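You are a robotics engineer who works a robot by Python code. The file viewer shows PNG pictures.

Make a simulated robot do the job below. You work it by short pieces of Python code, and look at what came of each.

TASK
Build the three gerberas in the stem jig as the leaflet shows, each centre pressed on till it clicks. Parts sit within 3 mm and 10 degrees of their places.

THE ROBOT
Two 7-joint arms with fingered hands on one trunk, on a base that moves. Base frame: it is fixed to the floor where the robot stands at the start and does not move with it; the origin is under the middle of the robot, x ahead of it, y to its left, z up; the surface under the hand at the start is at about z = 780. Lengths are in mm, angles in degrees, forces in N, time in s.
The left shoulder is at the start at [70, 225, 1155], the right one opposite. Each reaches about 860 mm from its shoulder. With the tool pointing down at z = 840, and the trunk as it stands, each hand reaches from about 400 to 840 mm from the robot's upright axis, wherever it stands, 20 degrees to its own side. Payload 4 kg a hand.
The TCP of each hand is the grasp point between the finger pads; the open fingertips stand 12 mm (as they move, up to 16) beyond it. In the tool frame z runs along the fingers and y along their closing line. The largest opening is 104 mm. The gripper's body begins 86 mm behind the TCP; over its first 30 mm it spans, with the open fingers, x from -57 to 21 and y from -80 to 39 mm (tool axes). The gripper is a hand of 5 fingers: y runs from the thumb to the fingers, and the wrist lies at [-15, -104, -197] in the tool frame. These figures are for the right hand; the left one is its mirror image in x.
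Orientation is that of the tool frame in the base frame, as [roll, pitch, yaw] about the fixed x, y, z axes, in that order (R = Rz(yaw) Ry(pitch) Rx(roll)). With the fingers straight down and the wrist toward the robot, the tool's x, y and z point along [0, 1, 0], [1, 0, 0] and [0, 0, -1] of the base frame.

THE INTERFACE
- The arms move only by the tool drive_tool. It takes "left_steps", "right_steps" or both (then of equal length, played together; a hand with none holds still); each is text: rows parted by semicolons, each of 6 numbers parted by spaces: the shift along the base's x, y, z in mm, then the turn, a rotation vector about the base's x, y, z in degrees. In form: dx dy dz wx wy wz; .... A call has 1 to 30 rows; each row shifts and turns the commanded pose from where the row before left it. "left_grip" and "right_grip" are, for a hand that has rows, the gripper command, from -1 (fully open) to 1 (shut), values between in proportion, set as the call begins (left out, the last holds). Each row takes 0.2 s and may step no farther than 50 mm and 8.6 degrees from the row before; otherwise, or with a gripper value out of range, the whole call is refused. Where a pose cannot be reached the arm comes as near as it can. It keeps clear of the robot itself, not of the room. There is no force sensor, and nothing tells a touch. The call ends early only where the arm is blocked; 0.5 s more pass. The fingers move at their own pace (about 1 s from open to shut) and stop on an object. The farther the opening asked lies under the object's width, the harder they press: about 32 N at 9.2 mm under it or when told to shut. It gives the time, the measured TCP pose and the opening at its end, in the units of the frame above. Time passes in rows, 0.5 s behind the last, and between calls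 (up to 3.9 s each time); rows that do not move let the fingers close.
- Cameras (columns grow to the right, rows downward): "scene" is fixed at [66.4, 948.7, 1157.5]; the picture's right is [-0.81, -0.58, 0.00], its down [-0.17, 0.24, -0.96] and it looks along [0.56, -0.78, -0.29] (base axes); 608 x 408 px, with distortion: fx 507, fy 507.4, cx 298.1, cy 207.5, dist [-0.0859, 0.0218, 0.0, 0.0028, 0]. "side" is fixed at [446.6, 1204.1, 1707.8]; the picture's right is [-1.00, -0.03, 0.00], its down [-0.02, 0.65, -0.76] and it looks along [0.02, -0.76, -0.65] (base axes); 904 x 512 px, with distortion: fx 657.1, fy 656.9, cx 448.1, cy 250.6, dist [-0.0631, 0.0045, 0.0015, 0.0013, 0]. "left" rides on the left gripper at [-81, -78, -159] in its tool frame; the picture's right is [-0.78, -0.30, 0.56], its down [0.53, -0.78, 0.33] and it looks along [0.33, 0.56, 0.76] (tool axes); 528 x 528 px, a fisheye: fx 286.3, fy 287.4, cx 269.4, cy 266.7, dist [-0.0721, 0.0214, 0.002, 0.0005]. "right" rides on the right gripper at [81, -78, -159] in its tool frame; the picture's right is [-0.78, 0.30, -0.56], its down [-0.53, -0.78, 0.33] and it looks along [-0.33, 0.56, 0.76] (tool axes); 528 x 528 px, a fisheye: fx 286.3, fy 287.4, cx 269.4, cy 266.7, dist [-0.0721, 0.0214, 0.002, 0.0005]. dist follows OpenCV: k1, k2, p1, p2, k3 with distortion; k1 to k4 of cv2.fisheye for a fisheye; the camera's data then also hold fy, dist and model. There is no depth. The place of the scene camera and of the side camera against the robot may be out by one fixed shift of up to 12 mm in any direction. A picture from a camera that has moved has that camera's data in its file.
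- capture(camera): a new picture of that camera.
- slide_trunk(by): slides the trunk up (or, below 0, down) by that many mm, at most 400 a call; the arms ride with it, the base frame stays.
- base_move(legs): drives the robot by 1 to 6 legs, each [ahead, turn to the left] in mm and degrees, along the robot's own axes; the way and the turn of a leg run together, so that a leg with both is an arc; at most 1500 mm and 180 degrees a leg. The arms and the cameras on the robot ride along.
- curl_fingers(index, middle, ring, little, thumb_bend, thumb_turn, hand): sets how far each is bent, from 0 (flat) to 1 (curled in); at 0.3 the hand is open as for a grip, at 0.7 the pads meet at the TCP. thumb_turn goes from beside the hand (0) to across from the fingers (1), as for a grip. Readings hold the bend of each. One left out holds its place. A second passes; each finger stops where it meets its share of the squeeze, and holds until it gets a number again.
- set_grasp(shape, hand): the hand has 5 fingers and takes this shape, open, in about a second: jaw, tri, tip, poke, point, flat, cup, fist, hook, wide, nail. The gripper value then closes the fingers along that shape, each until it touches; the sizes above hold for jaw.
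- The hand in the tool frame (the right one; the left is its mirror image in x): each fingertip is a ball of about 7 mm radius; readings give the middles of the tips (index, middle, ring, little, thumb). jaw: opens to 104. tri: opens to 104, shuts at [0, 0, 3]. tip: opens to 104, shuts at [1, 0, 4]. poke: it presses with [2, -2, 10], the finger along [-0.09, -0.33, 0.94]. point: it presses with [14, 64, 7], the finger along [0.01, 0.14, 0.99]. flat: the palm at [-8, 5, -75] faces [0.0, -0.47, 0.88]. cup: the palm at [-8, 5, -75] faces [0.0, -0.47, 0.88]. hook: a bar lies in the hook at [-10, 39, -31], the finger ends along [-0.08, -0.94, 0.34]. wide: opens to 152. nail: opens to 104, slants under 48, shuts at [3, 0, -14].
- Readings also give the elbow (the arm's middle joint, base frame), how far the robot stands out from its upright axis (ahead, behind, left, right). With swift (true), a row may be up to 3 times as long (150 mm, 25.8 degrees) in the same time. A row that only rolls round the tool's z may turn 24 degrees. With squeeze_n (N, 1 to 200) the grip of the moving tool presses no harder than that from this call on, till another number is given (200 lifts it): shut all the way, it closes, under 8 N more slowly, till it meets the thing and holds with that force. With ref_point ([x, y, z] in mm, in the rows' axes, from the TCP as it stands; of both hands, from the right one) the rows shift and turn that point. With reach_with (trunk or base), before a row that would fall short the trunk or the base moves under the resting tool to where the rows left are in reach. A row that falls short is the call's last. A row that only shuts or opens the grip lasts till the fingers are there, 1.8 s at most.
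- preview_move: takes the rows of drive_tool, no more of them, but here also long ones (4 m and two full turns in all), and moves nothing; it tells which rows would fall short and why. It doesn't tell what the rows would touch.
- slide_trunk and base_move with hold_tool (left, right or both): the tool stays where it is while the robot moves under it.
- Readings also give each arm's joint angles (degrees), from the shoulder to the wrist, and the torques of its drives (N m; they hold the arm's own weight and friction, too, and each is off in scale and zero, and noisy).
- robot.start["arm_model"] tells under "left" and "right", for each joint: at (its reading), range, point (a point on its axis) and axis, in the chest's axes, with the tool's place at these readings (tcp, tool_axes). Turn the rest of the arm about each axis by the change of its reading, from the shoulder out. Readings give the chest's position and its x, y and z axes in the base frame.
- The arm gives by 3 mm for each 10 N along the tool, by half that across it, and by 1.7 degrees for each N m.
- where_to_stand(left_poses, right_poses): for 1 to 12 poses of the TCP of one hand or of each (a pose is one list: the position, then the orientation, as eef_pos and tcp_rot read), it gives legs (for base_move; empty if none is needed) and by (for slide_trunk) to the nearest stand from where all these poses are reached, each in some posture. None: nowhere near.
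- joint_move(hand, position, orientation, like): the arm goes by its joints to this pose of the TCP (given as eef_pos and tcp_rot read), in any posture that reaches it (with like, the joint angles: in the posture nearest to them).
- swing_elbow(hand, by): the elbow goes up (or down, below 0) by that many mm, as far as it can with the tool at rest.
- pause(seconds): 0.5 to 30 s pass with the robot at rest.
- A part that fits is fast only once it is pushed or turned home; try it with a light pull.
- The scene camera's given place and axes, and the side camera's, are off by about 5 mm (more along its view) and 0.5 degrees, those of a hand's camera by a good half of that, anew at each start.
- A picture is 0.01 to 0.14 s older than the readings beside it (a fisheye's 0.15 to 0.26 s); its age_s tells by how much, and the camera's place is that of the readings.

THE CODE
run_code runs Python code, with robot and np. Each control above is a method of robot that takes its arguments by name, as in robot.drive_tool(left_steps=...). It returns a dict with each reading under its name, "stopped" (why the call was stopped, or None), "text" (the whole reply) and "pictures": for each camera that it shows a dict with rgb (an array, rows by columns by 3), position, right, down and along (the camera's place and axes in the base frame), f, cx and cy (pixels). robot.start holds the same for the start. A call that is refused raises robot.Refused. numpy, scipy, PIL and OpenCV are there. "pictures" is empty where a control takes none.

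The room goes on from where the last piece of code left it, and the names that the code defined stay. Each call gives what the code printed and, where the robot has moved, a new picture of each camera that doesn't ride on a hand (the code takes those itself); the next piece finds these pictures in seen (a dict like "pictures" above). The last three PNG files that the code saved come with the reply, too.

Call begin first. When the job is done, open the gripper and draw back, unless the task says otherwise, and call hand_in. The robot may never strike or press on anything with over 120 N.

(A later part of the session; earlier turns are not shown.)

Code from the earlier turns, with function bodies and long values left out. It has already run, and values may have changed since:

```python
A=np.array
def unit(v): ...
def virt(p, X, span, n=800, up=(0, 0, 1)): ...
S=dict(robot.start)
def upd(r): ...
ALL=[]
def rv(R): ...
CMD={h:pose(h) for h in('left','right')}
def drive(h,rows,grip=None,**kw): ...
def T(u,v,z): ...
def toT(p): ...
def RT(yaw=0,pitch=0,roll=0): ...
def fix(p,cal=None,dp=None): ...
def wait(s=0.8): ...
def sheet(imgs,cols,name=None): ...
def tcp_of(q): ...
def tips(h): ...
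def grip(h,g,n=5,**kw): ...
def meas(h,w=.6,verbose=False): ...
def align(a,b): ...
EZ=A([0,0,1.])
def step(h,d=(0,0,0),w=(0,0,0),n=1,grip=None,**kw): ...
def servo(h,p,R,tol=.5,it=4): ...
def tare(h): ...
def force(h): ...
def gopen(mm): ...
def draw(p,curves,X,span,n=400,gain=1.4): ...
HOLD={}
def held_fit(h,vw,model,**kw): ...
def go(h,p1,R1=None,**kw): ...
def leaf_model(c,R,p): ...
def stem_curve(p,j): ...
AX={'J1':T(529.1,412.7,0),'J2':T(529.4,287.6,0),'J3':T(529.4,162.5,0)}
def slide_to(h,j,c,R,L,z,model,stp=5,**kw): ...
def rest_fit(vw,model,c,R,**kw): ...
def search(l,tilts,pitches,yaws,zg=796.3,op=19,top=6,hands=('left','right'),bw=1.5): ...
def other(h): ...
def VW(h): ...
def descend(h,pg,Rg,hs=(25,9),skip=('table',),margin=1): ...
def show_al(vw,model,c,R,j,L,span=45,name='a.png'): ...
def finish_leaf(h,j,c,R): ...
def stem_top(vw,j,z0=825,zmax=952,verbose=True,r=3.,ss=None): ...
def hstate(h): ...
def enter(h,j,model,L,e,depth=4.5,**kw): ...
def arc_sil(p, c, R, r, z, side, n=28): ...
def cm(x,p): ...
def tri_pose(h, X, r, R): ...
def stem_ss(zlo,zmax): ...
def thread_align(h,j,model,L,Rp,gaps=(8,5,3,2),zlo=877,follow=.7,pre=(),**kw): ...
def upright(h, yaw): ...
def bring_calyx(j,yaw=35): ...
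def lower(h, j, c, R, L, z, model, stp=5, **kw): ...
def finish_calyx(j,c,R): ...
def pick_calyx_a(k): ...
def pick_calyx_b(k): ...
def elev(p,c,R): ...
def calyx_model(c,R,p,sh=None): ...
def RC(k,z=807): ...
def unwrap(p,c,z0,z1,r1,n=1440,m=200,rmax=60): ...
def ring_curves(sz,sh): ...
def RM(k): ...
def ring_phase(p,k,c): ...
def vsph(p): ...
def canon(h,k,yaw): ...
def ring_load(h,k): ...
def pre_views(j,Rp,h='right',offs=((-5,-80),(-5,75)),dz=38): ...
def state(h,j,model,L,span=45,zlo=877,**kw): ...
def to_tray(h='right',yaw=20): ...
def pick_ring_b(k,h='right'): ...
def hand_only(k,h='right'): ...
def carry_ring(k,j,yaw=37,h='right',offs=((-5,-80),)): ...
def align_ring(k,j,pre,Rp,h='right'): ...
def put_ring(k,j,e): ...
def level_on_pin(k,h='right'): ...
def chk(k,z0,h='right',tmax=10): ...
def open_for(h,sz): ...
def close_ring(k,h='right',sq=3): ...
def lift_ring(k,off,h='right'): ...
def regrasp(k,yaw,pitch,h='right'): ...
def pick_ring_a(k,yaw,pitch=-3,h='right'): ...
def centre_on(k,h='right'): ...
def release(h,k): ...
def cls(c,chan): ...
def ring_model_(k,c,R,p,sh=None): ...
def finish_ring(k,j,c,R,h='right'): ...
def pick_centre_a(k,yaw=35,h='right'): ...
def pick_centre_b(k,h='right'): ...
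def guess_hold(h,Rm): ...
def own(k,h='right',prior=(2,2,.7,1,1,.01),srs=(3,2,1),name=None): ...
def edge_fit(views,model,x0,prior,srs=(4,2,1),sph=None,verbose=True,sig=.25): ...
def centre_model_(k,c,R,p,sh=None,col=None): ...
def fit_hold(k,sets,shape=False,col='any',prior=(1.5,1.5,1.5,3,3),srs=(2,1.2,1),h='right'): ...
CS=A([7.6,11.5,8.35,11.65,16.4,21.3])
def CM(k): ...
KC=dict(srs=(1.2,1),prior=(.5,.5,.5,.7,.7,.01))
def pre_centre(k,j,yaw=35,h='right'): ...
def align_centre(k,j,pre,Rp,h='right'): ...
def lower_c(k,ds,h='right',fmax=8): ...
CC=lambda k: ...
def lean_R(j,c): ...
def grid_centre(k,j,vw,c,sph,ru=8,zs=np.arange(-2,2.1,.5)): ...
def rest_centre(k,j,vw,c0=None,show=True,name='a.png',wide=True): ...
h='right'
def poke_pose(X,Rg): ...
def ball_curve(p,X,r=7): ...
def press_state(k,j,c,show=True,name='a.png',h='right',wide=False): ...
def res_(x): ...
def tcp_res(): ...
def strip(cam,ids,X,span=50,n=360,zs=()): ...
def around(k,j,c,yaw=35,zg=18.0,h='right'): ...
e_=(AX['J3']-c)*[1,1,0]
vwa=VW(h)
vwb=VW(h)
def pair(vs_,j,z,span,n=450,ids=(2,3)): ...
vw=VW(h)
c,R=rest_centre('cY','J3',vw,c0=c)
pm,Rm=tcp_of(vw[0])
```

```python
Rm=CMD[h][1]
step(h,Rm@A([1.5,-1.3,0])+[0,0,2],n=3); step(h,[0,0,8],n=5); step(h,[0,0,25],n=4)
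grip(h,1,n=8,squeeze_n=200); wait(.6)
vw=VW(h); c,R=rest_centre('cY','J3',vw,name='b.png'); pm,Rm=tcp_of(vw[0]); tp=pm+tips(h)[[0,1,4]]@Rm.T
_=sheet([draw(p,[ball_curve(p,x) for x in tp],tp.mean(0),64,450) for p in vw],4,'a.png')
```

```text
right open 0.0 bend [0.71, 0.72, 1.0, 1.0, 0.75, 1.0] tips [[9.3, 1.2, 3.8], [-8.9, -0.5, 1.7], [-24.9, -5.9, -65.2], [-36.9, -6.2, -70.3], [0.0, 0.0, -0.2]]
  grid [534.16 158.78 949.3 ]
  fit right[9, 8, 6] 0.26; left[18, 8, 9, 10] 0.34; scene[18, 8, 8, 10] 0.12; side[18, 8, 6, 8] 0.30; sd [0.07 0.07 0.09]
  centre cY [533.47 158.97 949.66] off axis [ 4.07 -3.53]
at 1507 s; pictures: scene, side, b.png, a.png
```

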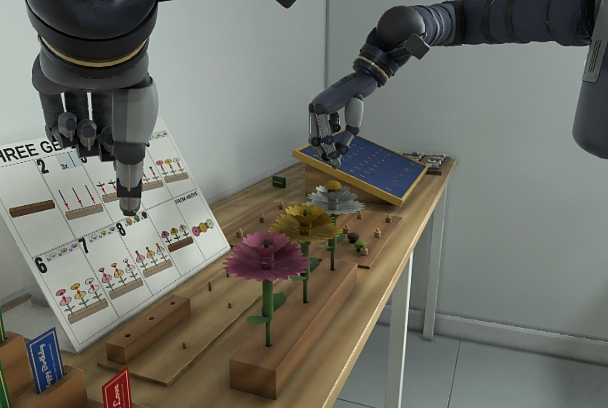

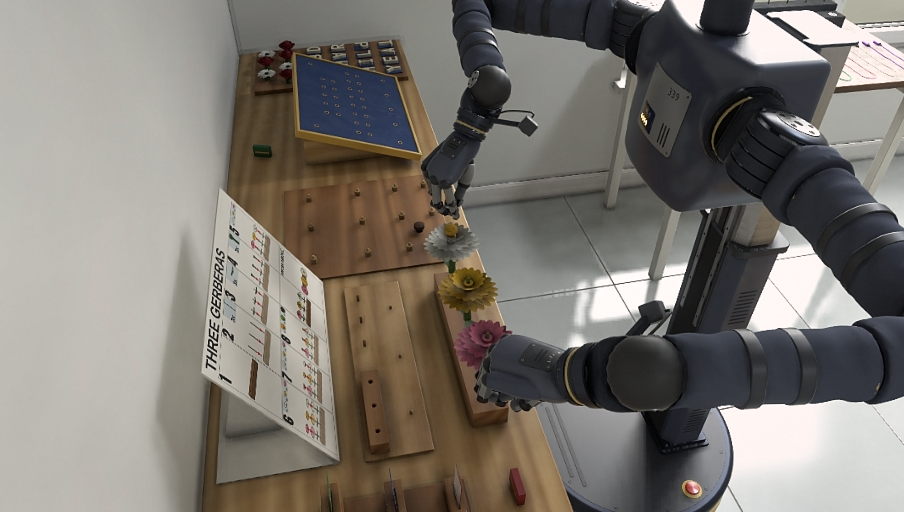

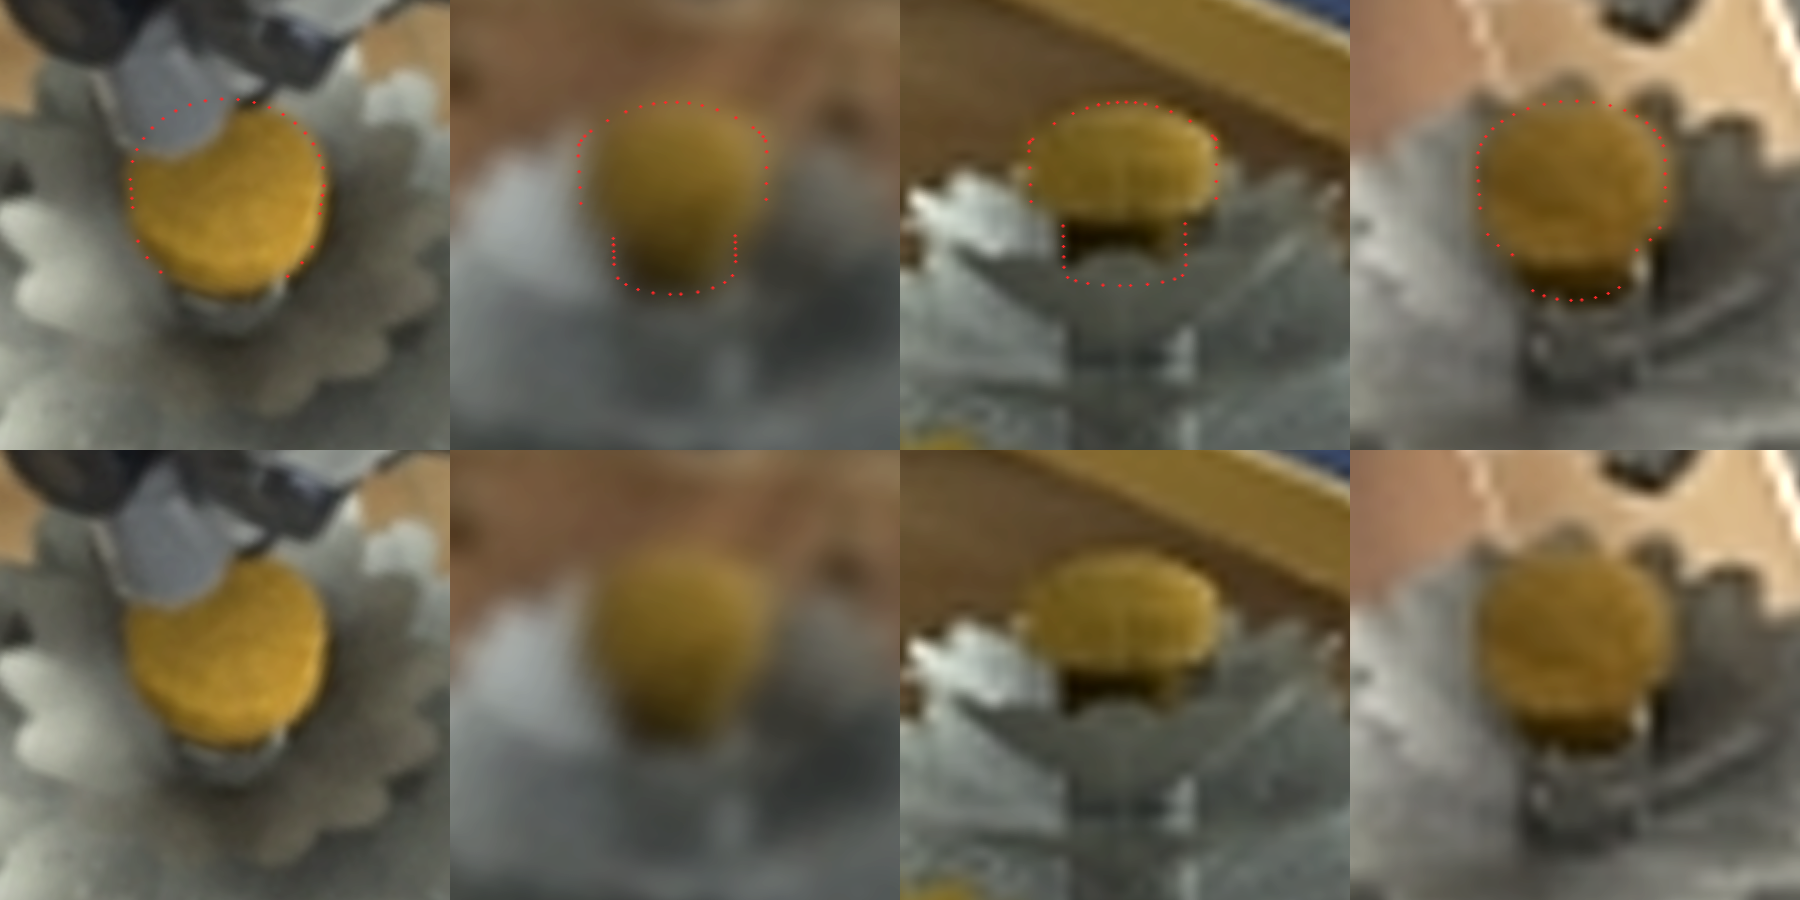

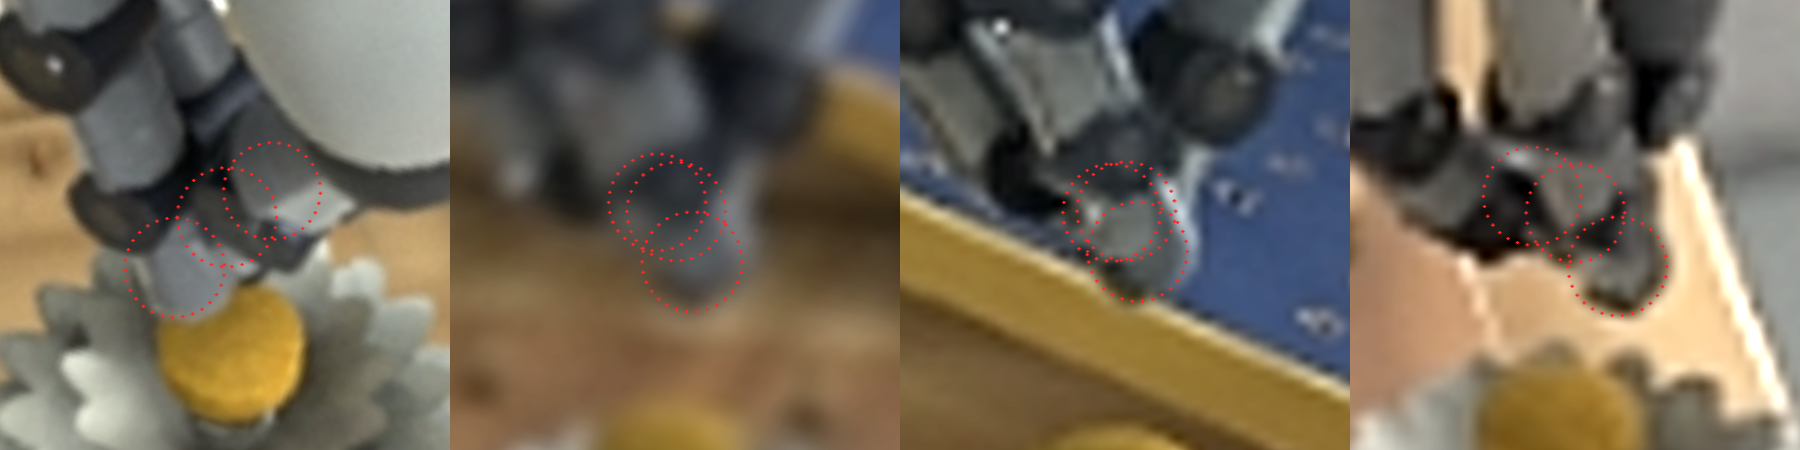

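```python
p=fix(ALL[1687]); pmm=T(532.56,157.9,994.4)
im1=draw(p,[],pmm+[0,0,55],170,700,gain=1.6); im2=draw(fix(ALL[1688]),[],pmm+[0,0,55],170,700,gain=1.6)
_=sheet([im1,im2],2,'a.png')
```

```text
at 1507 s; pictures: a.png
```

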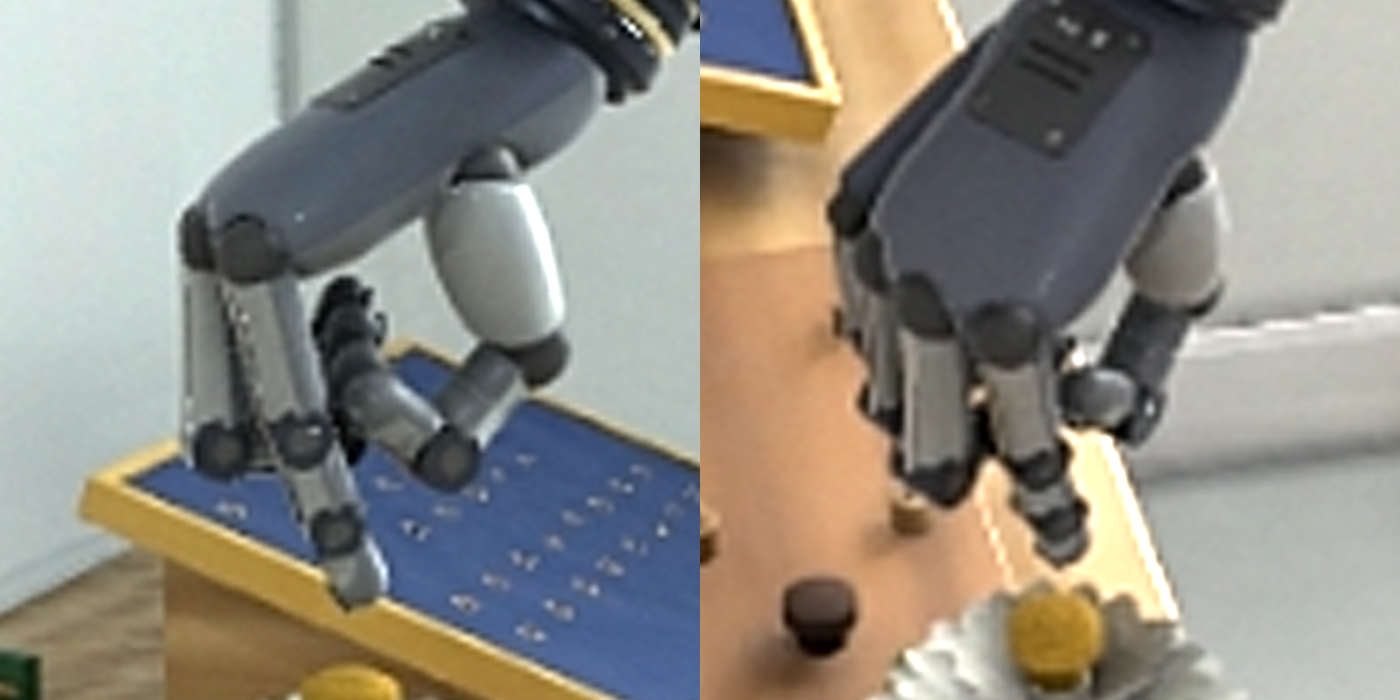

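```python
h='right'
go(h,AX['J3']+[0,0,1040],RT(35),step=15,skip=('stem3',))
upd(robot.set_grasp(shape='poke',hand=h)); drive(h,[np.zeros(6)]*2,None,squeeze_n=200)
fd=unit(A([-.12,-.33,.935])); ball=A([2.0,0.2,3.1])
def RPOKE(yaw): return align(RT(yaw)@fd,-EZ)@RT(yaw)
Rg=RPOKE(35); print(toT(Rg@fd),toT(Rg@A([-15,-104,-197])))
apex=c+R[:,2]*CS[5]; pg=poke_pose(apex,Rg)
go(h,pg+[0,0,55],Rg,step=10,skip=('stem3',))
go(h,pg+[0,0,12],Rg,step=10,margin=4,skip=('stem3',)); servo(h,pg+[0,0,12],Rg,tol=.6,it=2); tare(h)
vw,c,b,apex,Fo=press_state('cY','J3',c); print([p.get('n') for p in vw])
```

```text
right [ 527.77  162.76 1040.4 ] clear ((42.3, 'rWs', 'idx2'), (237.6, 'rWs', 'fore'), 370, np.float64(0.0)) fore now (246.4, 'rWs') q [ 92.  39. -93. 125.  60. -66.  58.] elb [ 406. -216. 1246.] open 0.0
[ 0. -0. -1.] [-112.56 -123.28  148.26]
right [ 535.22  155.71 1035.3 ] clear ((64.0, 'rWs', 'thb2'), (223.1, 'rWs', 'fore'), 386, np.float64(0.0)) fore now (223.4, 'rWs') q [ 80.  51. -90. 133.  34. -49.  67.] elb [ 355. -273. 1199.] open 0.0
right [534.89 154.76 992.  ] clear ((21.0, 'rWs', 'thb2'), (187.8, 'rWs', 'fore'), 402, np.float64(0.0)) fore now (187.1, 'rWs') q [ 74.  51. -93. 131.  25. -47.  70.] elb [ 355. -268. 1173.] open 0.0
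  servo [-0.68  0.26  0.67] [-0.15 -0.16  0.2 ] 22
  servo [ 0.36  0.22 -0.92] [-0.1  -0.22  0.24] 22
  F [0. 0. 0.] centre [533.24 159.59 949.82] off axis [ 3.84 -2.91] ball-apex [-0.37 -0.93 20.21] cmd-meas [-0.08  0.03 -0.46] tip [2.3 0.2 2.6]
[22, 23, None, None]
at 1516 s; pictures: scene, side, a.png
```

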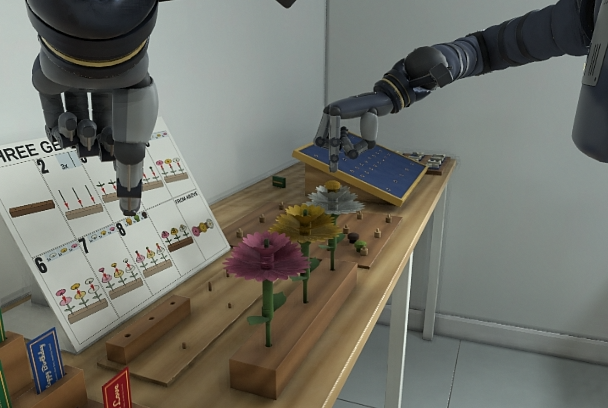

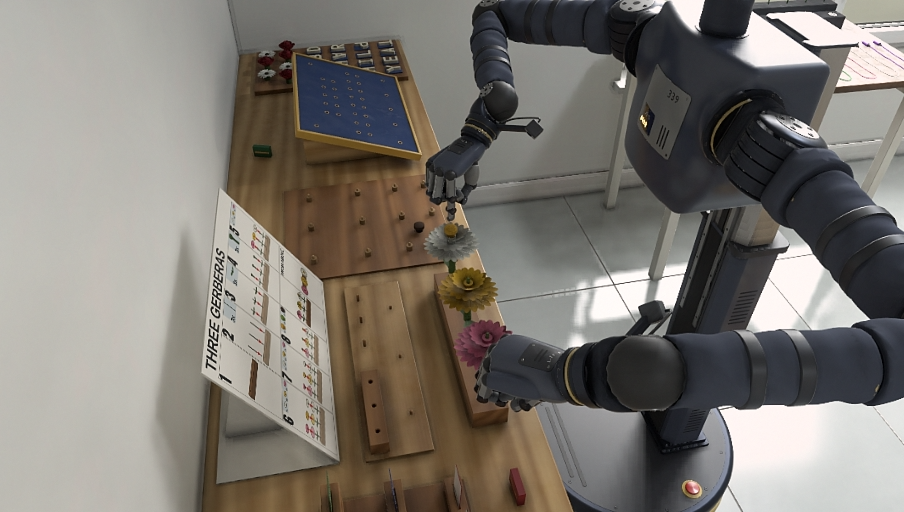

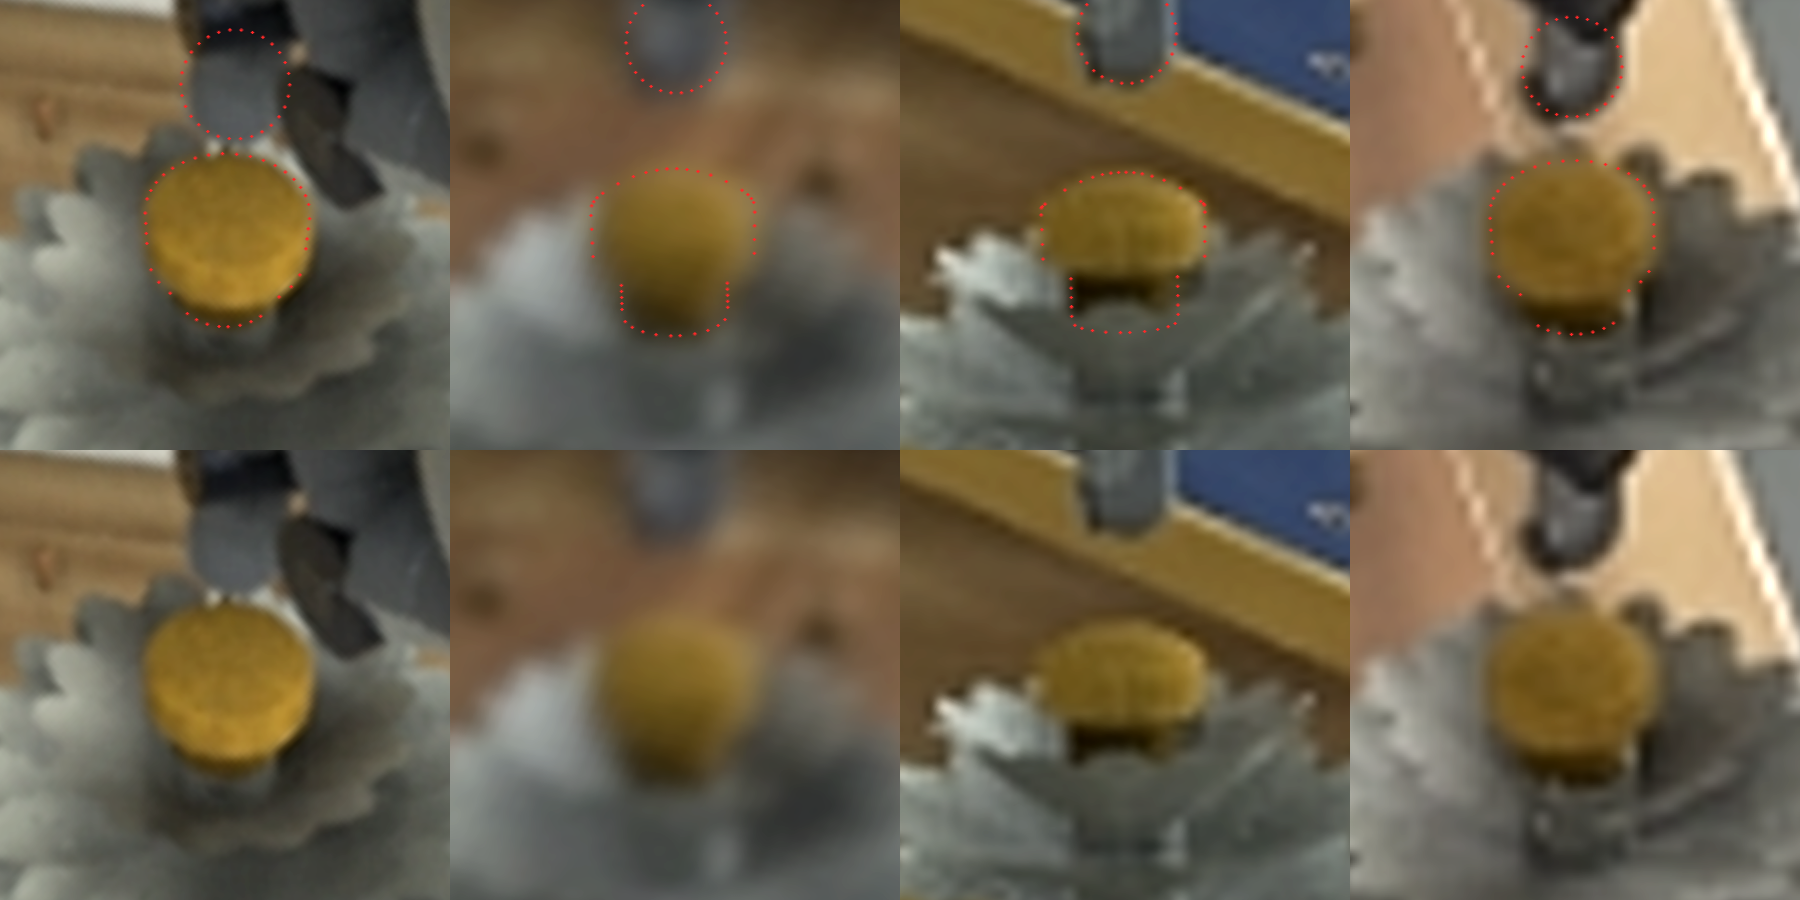

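```python
def touch_centre(k,j,c,b,apex,h='right'):
    step(h,apex+[0,0,9.5]+T(-.3,-.2,0)-b,n=4); wait(.5); tare(h); vw,c,b,apex,Fo=press_state(k,j,c,show=False)
    d=(apex+T(-.3,-.2,0)-b)*[.7,.7,0]
    for i in range(5):
        step(h,d*(i==0)+[0,0,-1.6 if i else -2.2],n=2); wait(.5); vw,c,b,apex,Fo=press_state(k,j,c,show=False)
        if Fo[2]>3: break
    e=(AX[j]-c)*[1,1,0]; step(h,e+[0,0,-.4],n=4); wait(.5)
    return press_state(k,j,c+e,wide=True)
vw,c,b,apex,Fo=touch_centre('cY','J3',c,b,apex)
```

```text
F [0. 0. 0.] centre [533.62 159.11 949.59] off axis [ 4.22 -3.39] ball-apex [-0.23  0.25  8.92] cmd-meas [-0.58  0.12  0.35] tip [2.3 0.2 2.6]
  F [ 0.   -0.25  0.18] centre [533.45 159.27 949.37] off axis [ 4.05 -3.23] ball-apex [0.07 0.21 7.34] cmd-meas [-0.74 -0.33 -0.05] tip [2.3 0.2 2.6]
  F [ 0.89  1.99 -0.2 ] centre [532.72 158.91 949.89] off axis [ 3.32 -3.59] ball-apex [-0.04  0.32  5.47] cmd-meas [ 0.2  -0.04 -0.3 ] tip [2.3 0.2 2.6]
  F [1.15 1.34 3.87] centre [532.11 159.12 949.86] off axis [ 2.71 -3.38] ball-apex [1.55 0.01 4.29] cmd-meas [ 0.08 -0.4  -1.51] tip [1.4 0.3 3.4]
  F [0.07 0.11 4.2 ] centre [530.58 163.1  949.24] off axis [1.18 0.6 ] ball-apex [ 0.36 -0.12  5.63] cmd-meas [-0.03 -0.96 -2.25] tip [2.  0.4 3.1]
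at 1525 s; pictures: scene, side, a.png
```

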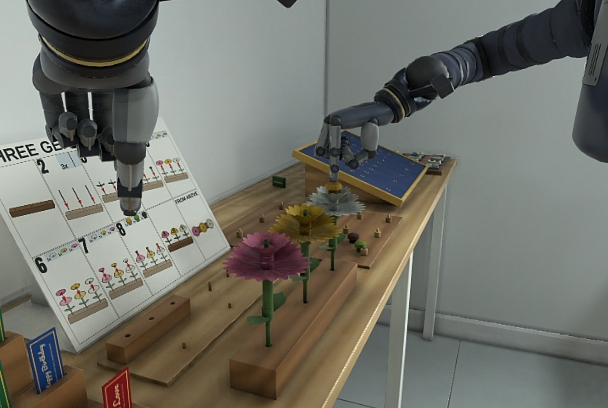

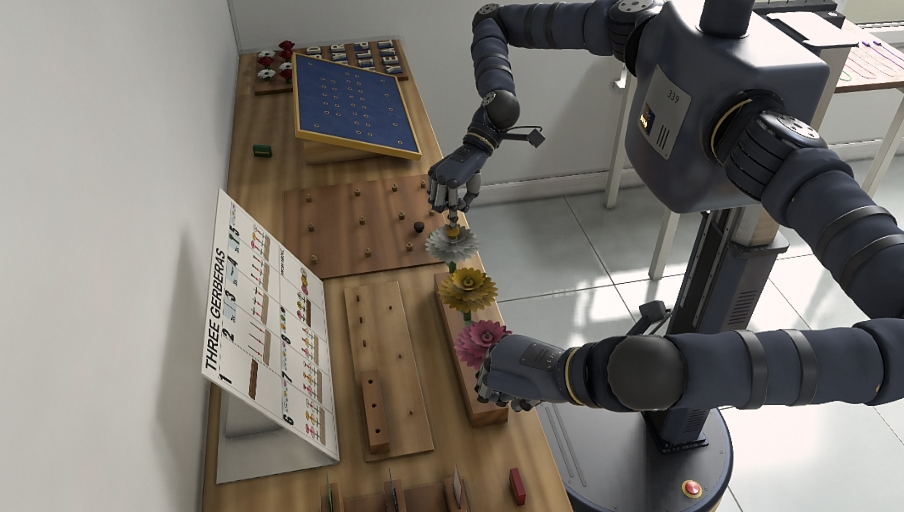

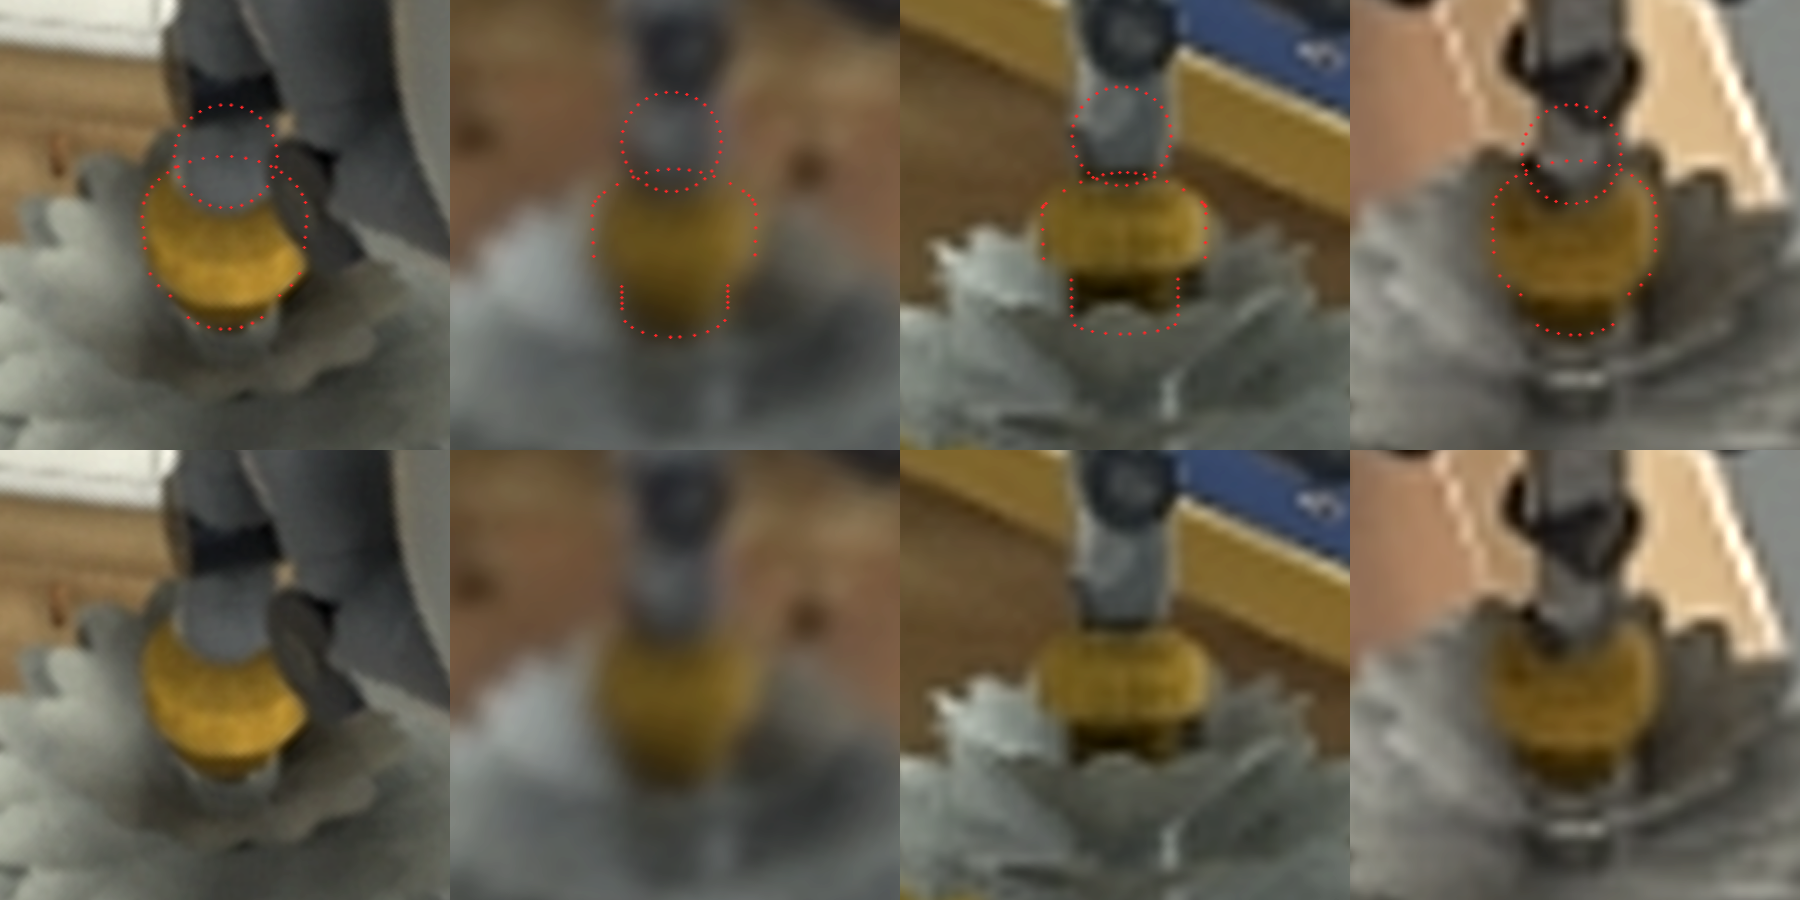

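```python
def press_on(k,j,c,fmax,n=8,dz=2,h='right'):
    ids=[]
    for i in range(n):
        e_=toT(AX[j]-c); step(h,T(np.clip(e_[0]*.5,-.7,.7)-.15*dz,np.clip(e_[1]*.5,-.7,.7)-.2*dz,-dz),n=3); wait(.4)
        vw,c,b,apex,Fo=press_state(k,j,c,show=False,wide=True); ids.append(vw); print('     ball z %.2f'%b[2],S['stopped'])
        if np.linalg.norm((b-apex)[:2])>3 or Fo[2]>fmax or np.linalg.norm((c-AX[j])[:2])>3.5 or S['stopped']: break
    ids=ids[-6:]; X_=AX[j]+[0,0,958]
    sheet(strip('scene',[v[2]['id'] for v in ids],X_,48,300)+strip('side',[v[3]['id'] for v in ids],X_,48,300)+[draw(v[0],[],X_,48,300) for v in ids],len(ids),'a.png')
    return vw,c,b,apex,Fo
vw,c,b,apex,Fo=press_on('cY','J3',c,23)
```

```text
Traceback (most recent call last):
  File "code191", line 10, in <module>
    vw,c,b,apex,Fo=press_on('cY','J3',c,23)
                   ~~~~~~~~^^^^^^^^^^^^^^^^
  File "code191", line 4, in press_on
    e_=toT(AX[j]-c); step(h,T(np.clip(e_[0]*.5,-.7,.7)-.15*dz,np.clip(e_[1]*.5,-.7,.7)-.2*dz,-dz),n=3); wait(.4)
                                                                                                        ~~~~^^^^
  File "code14", line 2, in wait
    def wait(s=0.8): return upd(robot.pause(seconds=s))
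                                ~~~~~~~~~~~^^^^^^^^^^^
Refused: 0.4 is not a number from 0.5 to 30
at 1527 s; pictures: scene, side
```

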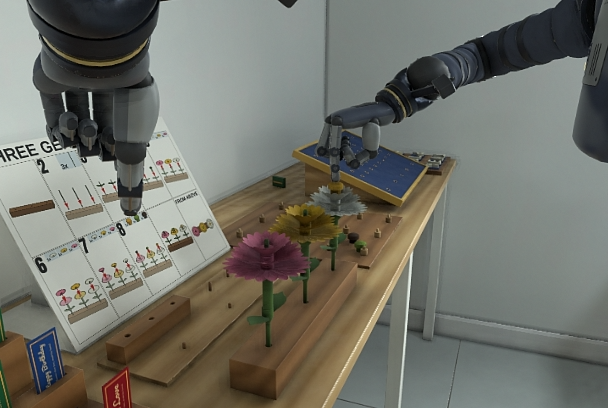

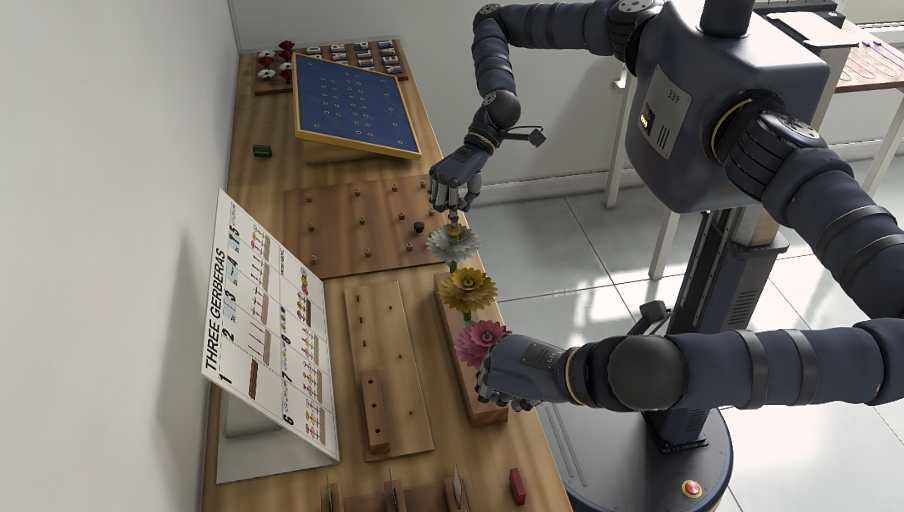

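```python
def press_on(k,j,c,fmax,n=8,dz=2,h='right'):
    ids=[]
    for i in range(n):
        e_=toT(AX[j]-c); step(h,T(np.clip(e_[0]*.5,-.7,.7)-.15*dz,np.clip(e_[1]*.5,-.7,.7)-.2*dz,-dz),n=3); st=S['stopped']; wait(.5)
        vw,c,b,apex,Fo=press_state(k,j,c,show=False,wide=True); ids.append(vw); print('     ball z %.2f'%b[2],st)
        if np.linalg.norm((b-apex)[:2])>3 or Fo[2]>fmax or np.linalg.norm((c-AX[j])[:2])>3.5 or st: break
    ids=ids[-6:]; X_=AX[j]+[0,0,958]
    sheet(strip('scene',[v[2]['id'] for v in ids],X_,48,300)+strip('side',[v[3]['id'] for v in ids],X_,48,300)+[draw(v[0],[],X_,48,300) for v in ids],len(ids),'a.png')
    return vw,c,b,apex,Fo
vw,c,b,apex,Fo=press_state('cY','J3',c,show=False,wide=True)
vw,c,b,apex,Fo=press_on('cY','J3',c,23)
```

```text
F [1.6  1.83 6.45] centre [526.25 160.95 949.86] off axis [-3.15 -1.55] ball-apex [1.51 0.35 5.28] cmd-meas [ 0.31 -1.08 -4.22] tip [ 2.4 -2.2  1.9]
  F [ 0.75  0.81 10.77] centre [523.31 159.22 949.06] off axis [-6.09 -3.28] ball-apex [2.41 1.17 5.48] cmd-meas [ 0.56 -0.84 -6.02] tip [ 2.9 -5.   1.4]
     ball z 975.82 None
at 1529 s; pictures: scene, side, a.png
```

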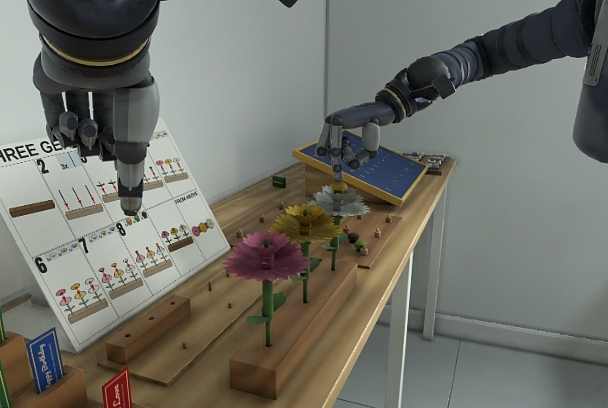

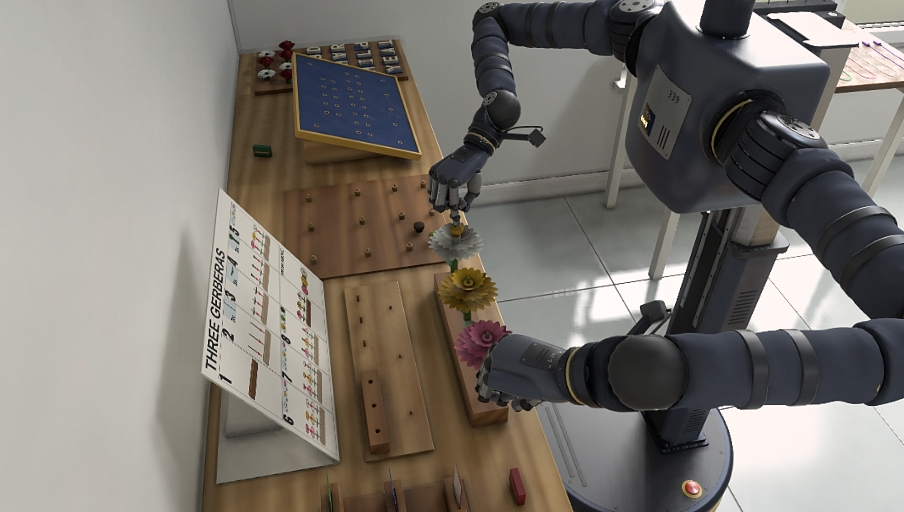

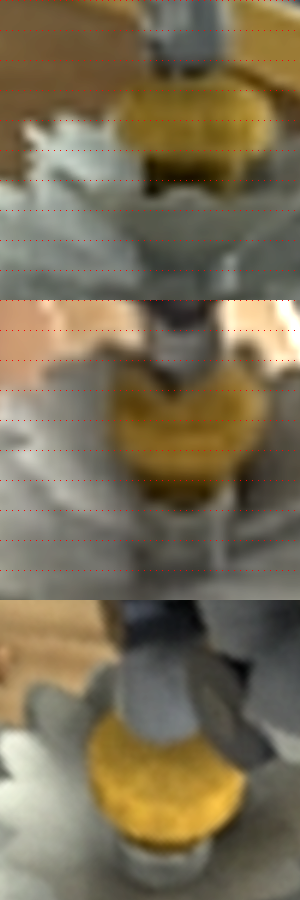

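```python
print(S['right_bend'],S['right_opening'])
for i in range(2):
    step(h,T(2.4,1.4,0),n=3); wait(.8); vw,c,b,apex,Fo=press_state('cY','J3',c+T(1,.6,0),wide=True); print(S['right_bend'],toT(b))
pm,Rm=tcp_of(vw[0]); _=sheet([draw(vw[2],[],pm+[0,0,40],140,700,gain=1.6),draw(fix(ALL[[p['id'] for p in ALL if p['cam']=='scene'][-10]]),[],pm+[0,0,40],140,700,gain=1.6)],2,'b.png')
```

```text
[0.73, 0.93, 0.95, 0.96, 1.0, 1.0] 0.0
  F [0.48 1.03 9.86] centre [526.14 160.91 948.59] off axis [-3.26 -1.59] ball-apex [1.5  0.88 6.21] cmd-meas [ 0.12 -1.49 -6.13] tip [ 2.9 -5.6  1. ]
[0.73, 0.93, 0.95, 0.96, 1.0, 1.0] [527.2  161.57 976.1 ]
  F [ 0.19 -0.14 10.24] centre [523.82 161.11 949.91] off axis [-5.58 -1.39] ball-apex [3.96 0.94 5.54] cmd-meas [ 0.5  -1.43 -6.31] tip [ 3.4 -7.7 -0.2]
[0.74, 0.93, 0.95, 0.96, 1.0, 1.0] [527.03 161.86 976.74]
at 1535 s; pictures: scene, side, a.png, b.png
```

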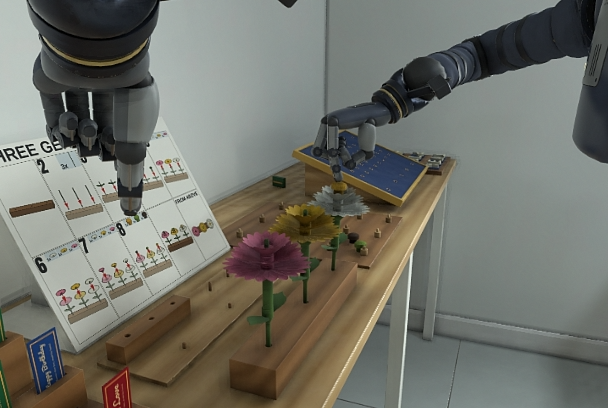

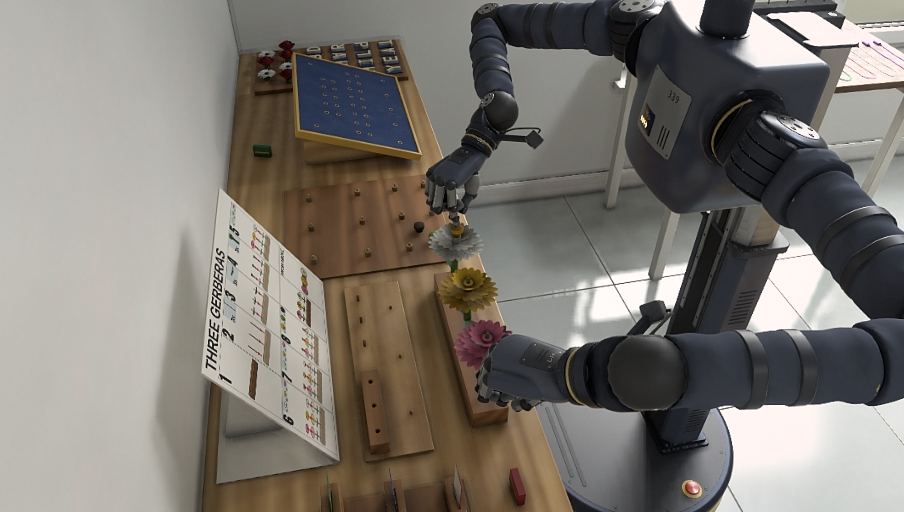

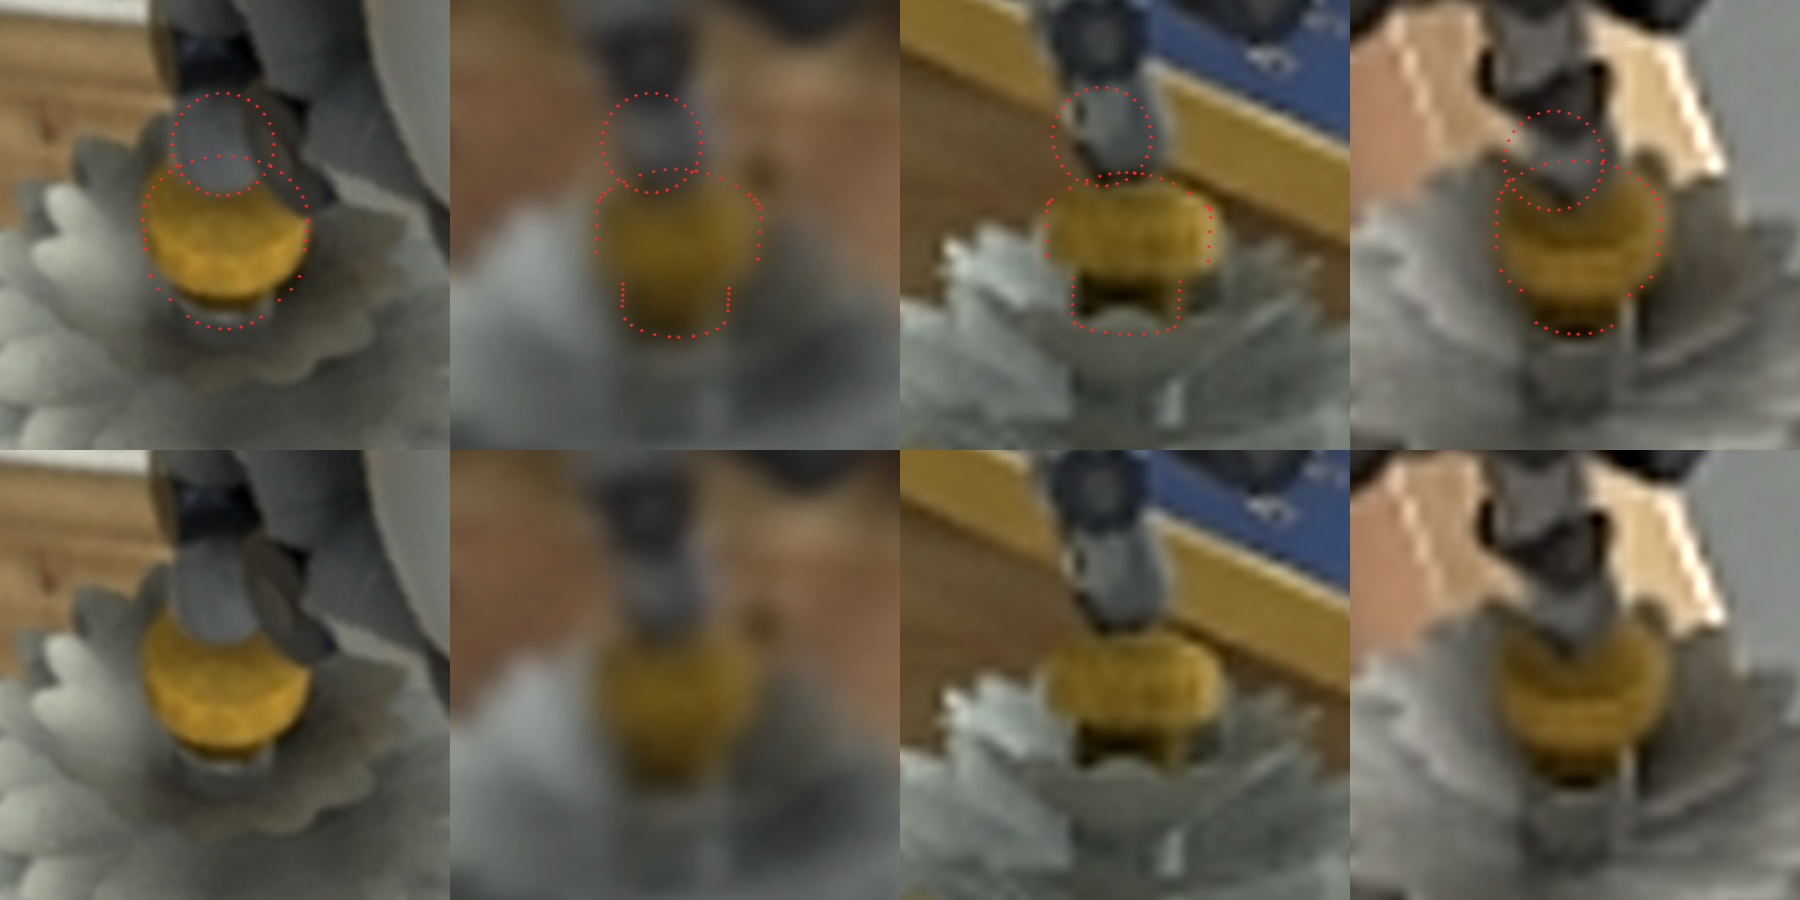

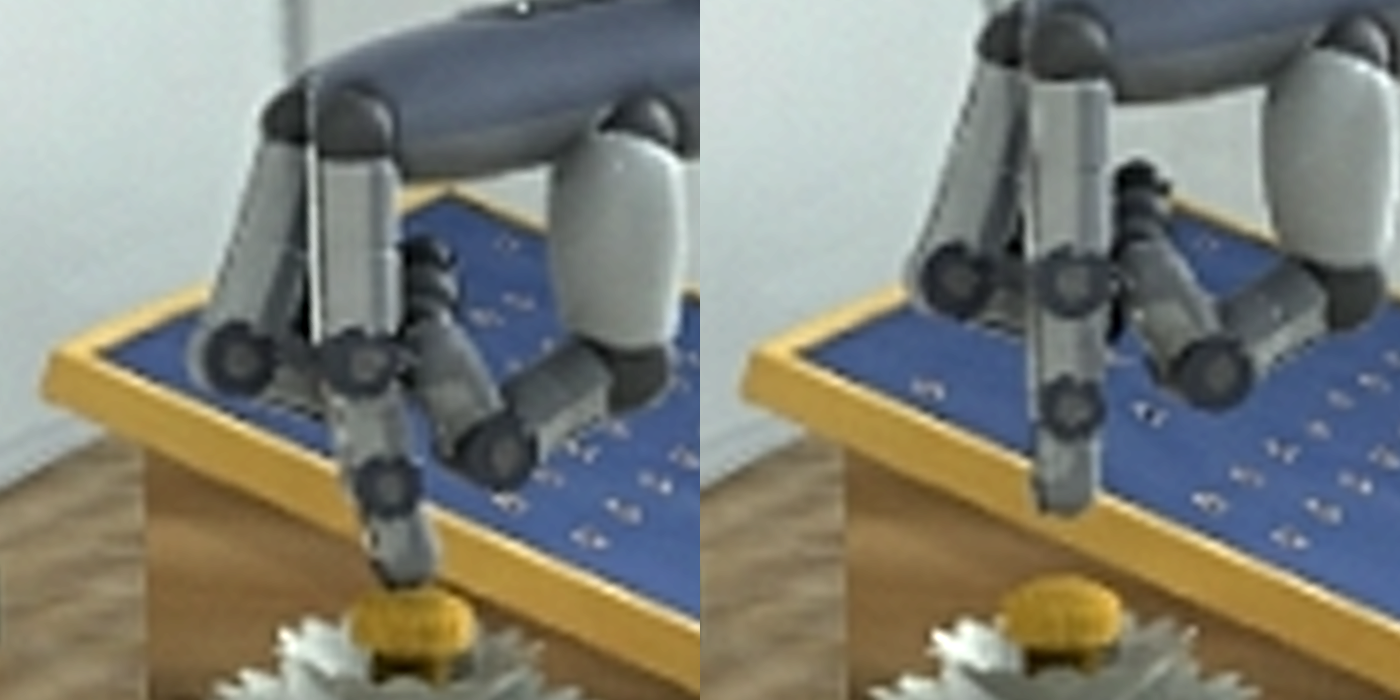

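```python
step(h,T(-1,-.5,4),n=5); wait(.6); print(tips(h)[0],force(h)); step(h,T(-1,-.5,3),n=4); wait(.6); print(tips(h)[0],force(h)); step(h,T(0,0,25),n=6); wait(.6); print(tips(h)[0])
vw=VW(h); c,R=rest_centre('cY','J3',vw,name='b.png')
step(h,T(0,0,30),n=3)
for g_ in(-1,1,-1):
    grip(h,g_,n=5)
```

```text
[ 4.5 -7.8 -1.2] [0.61 0.65 3.69]
[2.2 0.  2.8] [ 0.53  0.55 -0.49]
[2.2 0.  2.8]
  grid [525.19 157.86 949.8 ]
  fit right[18, 8, 6, 8] 0.21; left[17, 8, 10, 7] 0.28; scene[18, 8, 9, 9] 0.21; side[17, 8, 6, 8] 0.29; sd [0.06 0.05 0.07]
  centre cY [525.29 158.14 949.96] off axis [-4.11 -4.36]
right open 0.0 bend [0.71, 0.93, 0.95, 0.96, 1.0, 1.0] tips [[2.2, 0.0, 2.8], [-9.2, -2.9, -48.1], [-25.2, -6.8, -54.9], [-36.8, -8.4, -62.0], [5.6, -2.3, -41.5]]
right open 0.0 bend [0.71, 0.93, 0.95, 0.96, 1.0, 1.0] tips [[2.2, 0.0, 2.8], [-9.2, -2.9, -48.1], [-25.2, -6.8, -54.9], [-36.8, -8.4, -62.0], [5.6, -2.3, -41.5]]
right open 0.0 bend [0.71, 0.93, 0.95, 0.96, 1.0, 1.0] tips [[2.2, 0.0, 2.8], [-9.2, -2.9, -48.1], [-25.2, -6.8, -54.9], [-36.8, -8.4, -62.0], [5.6, -2.3, -41.5]]
at 1550 s; pictures: scene, side, b.png
```

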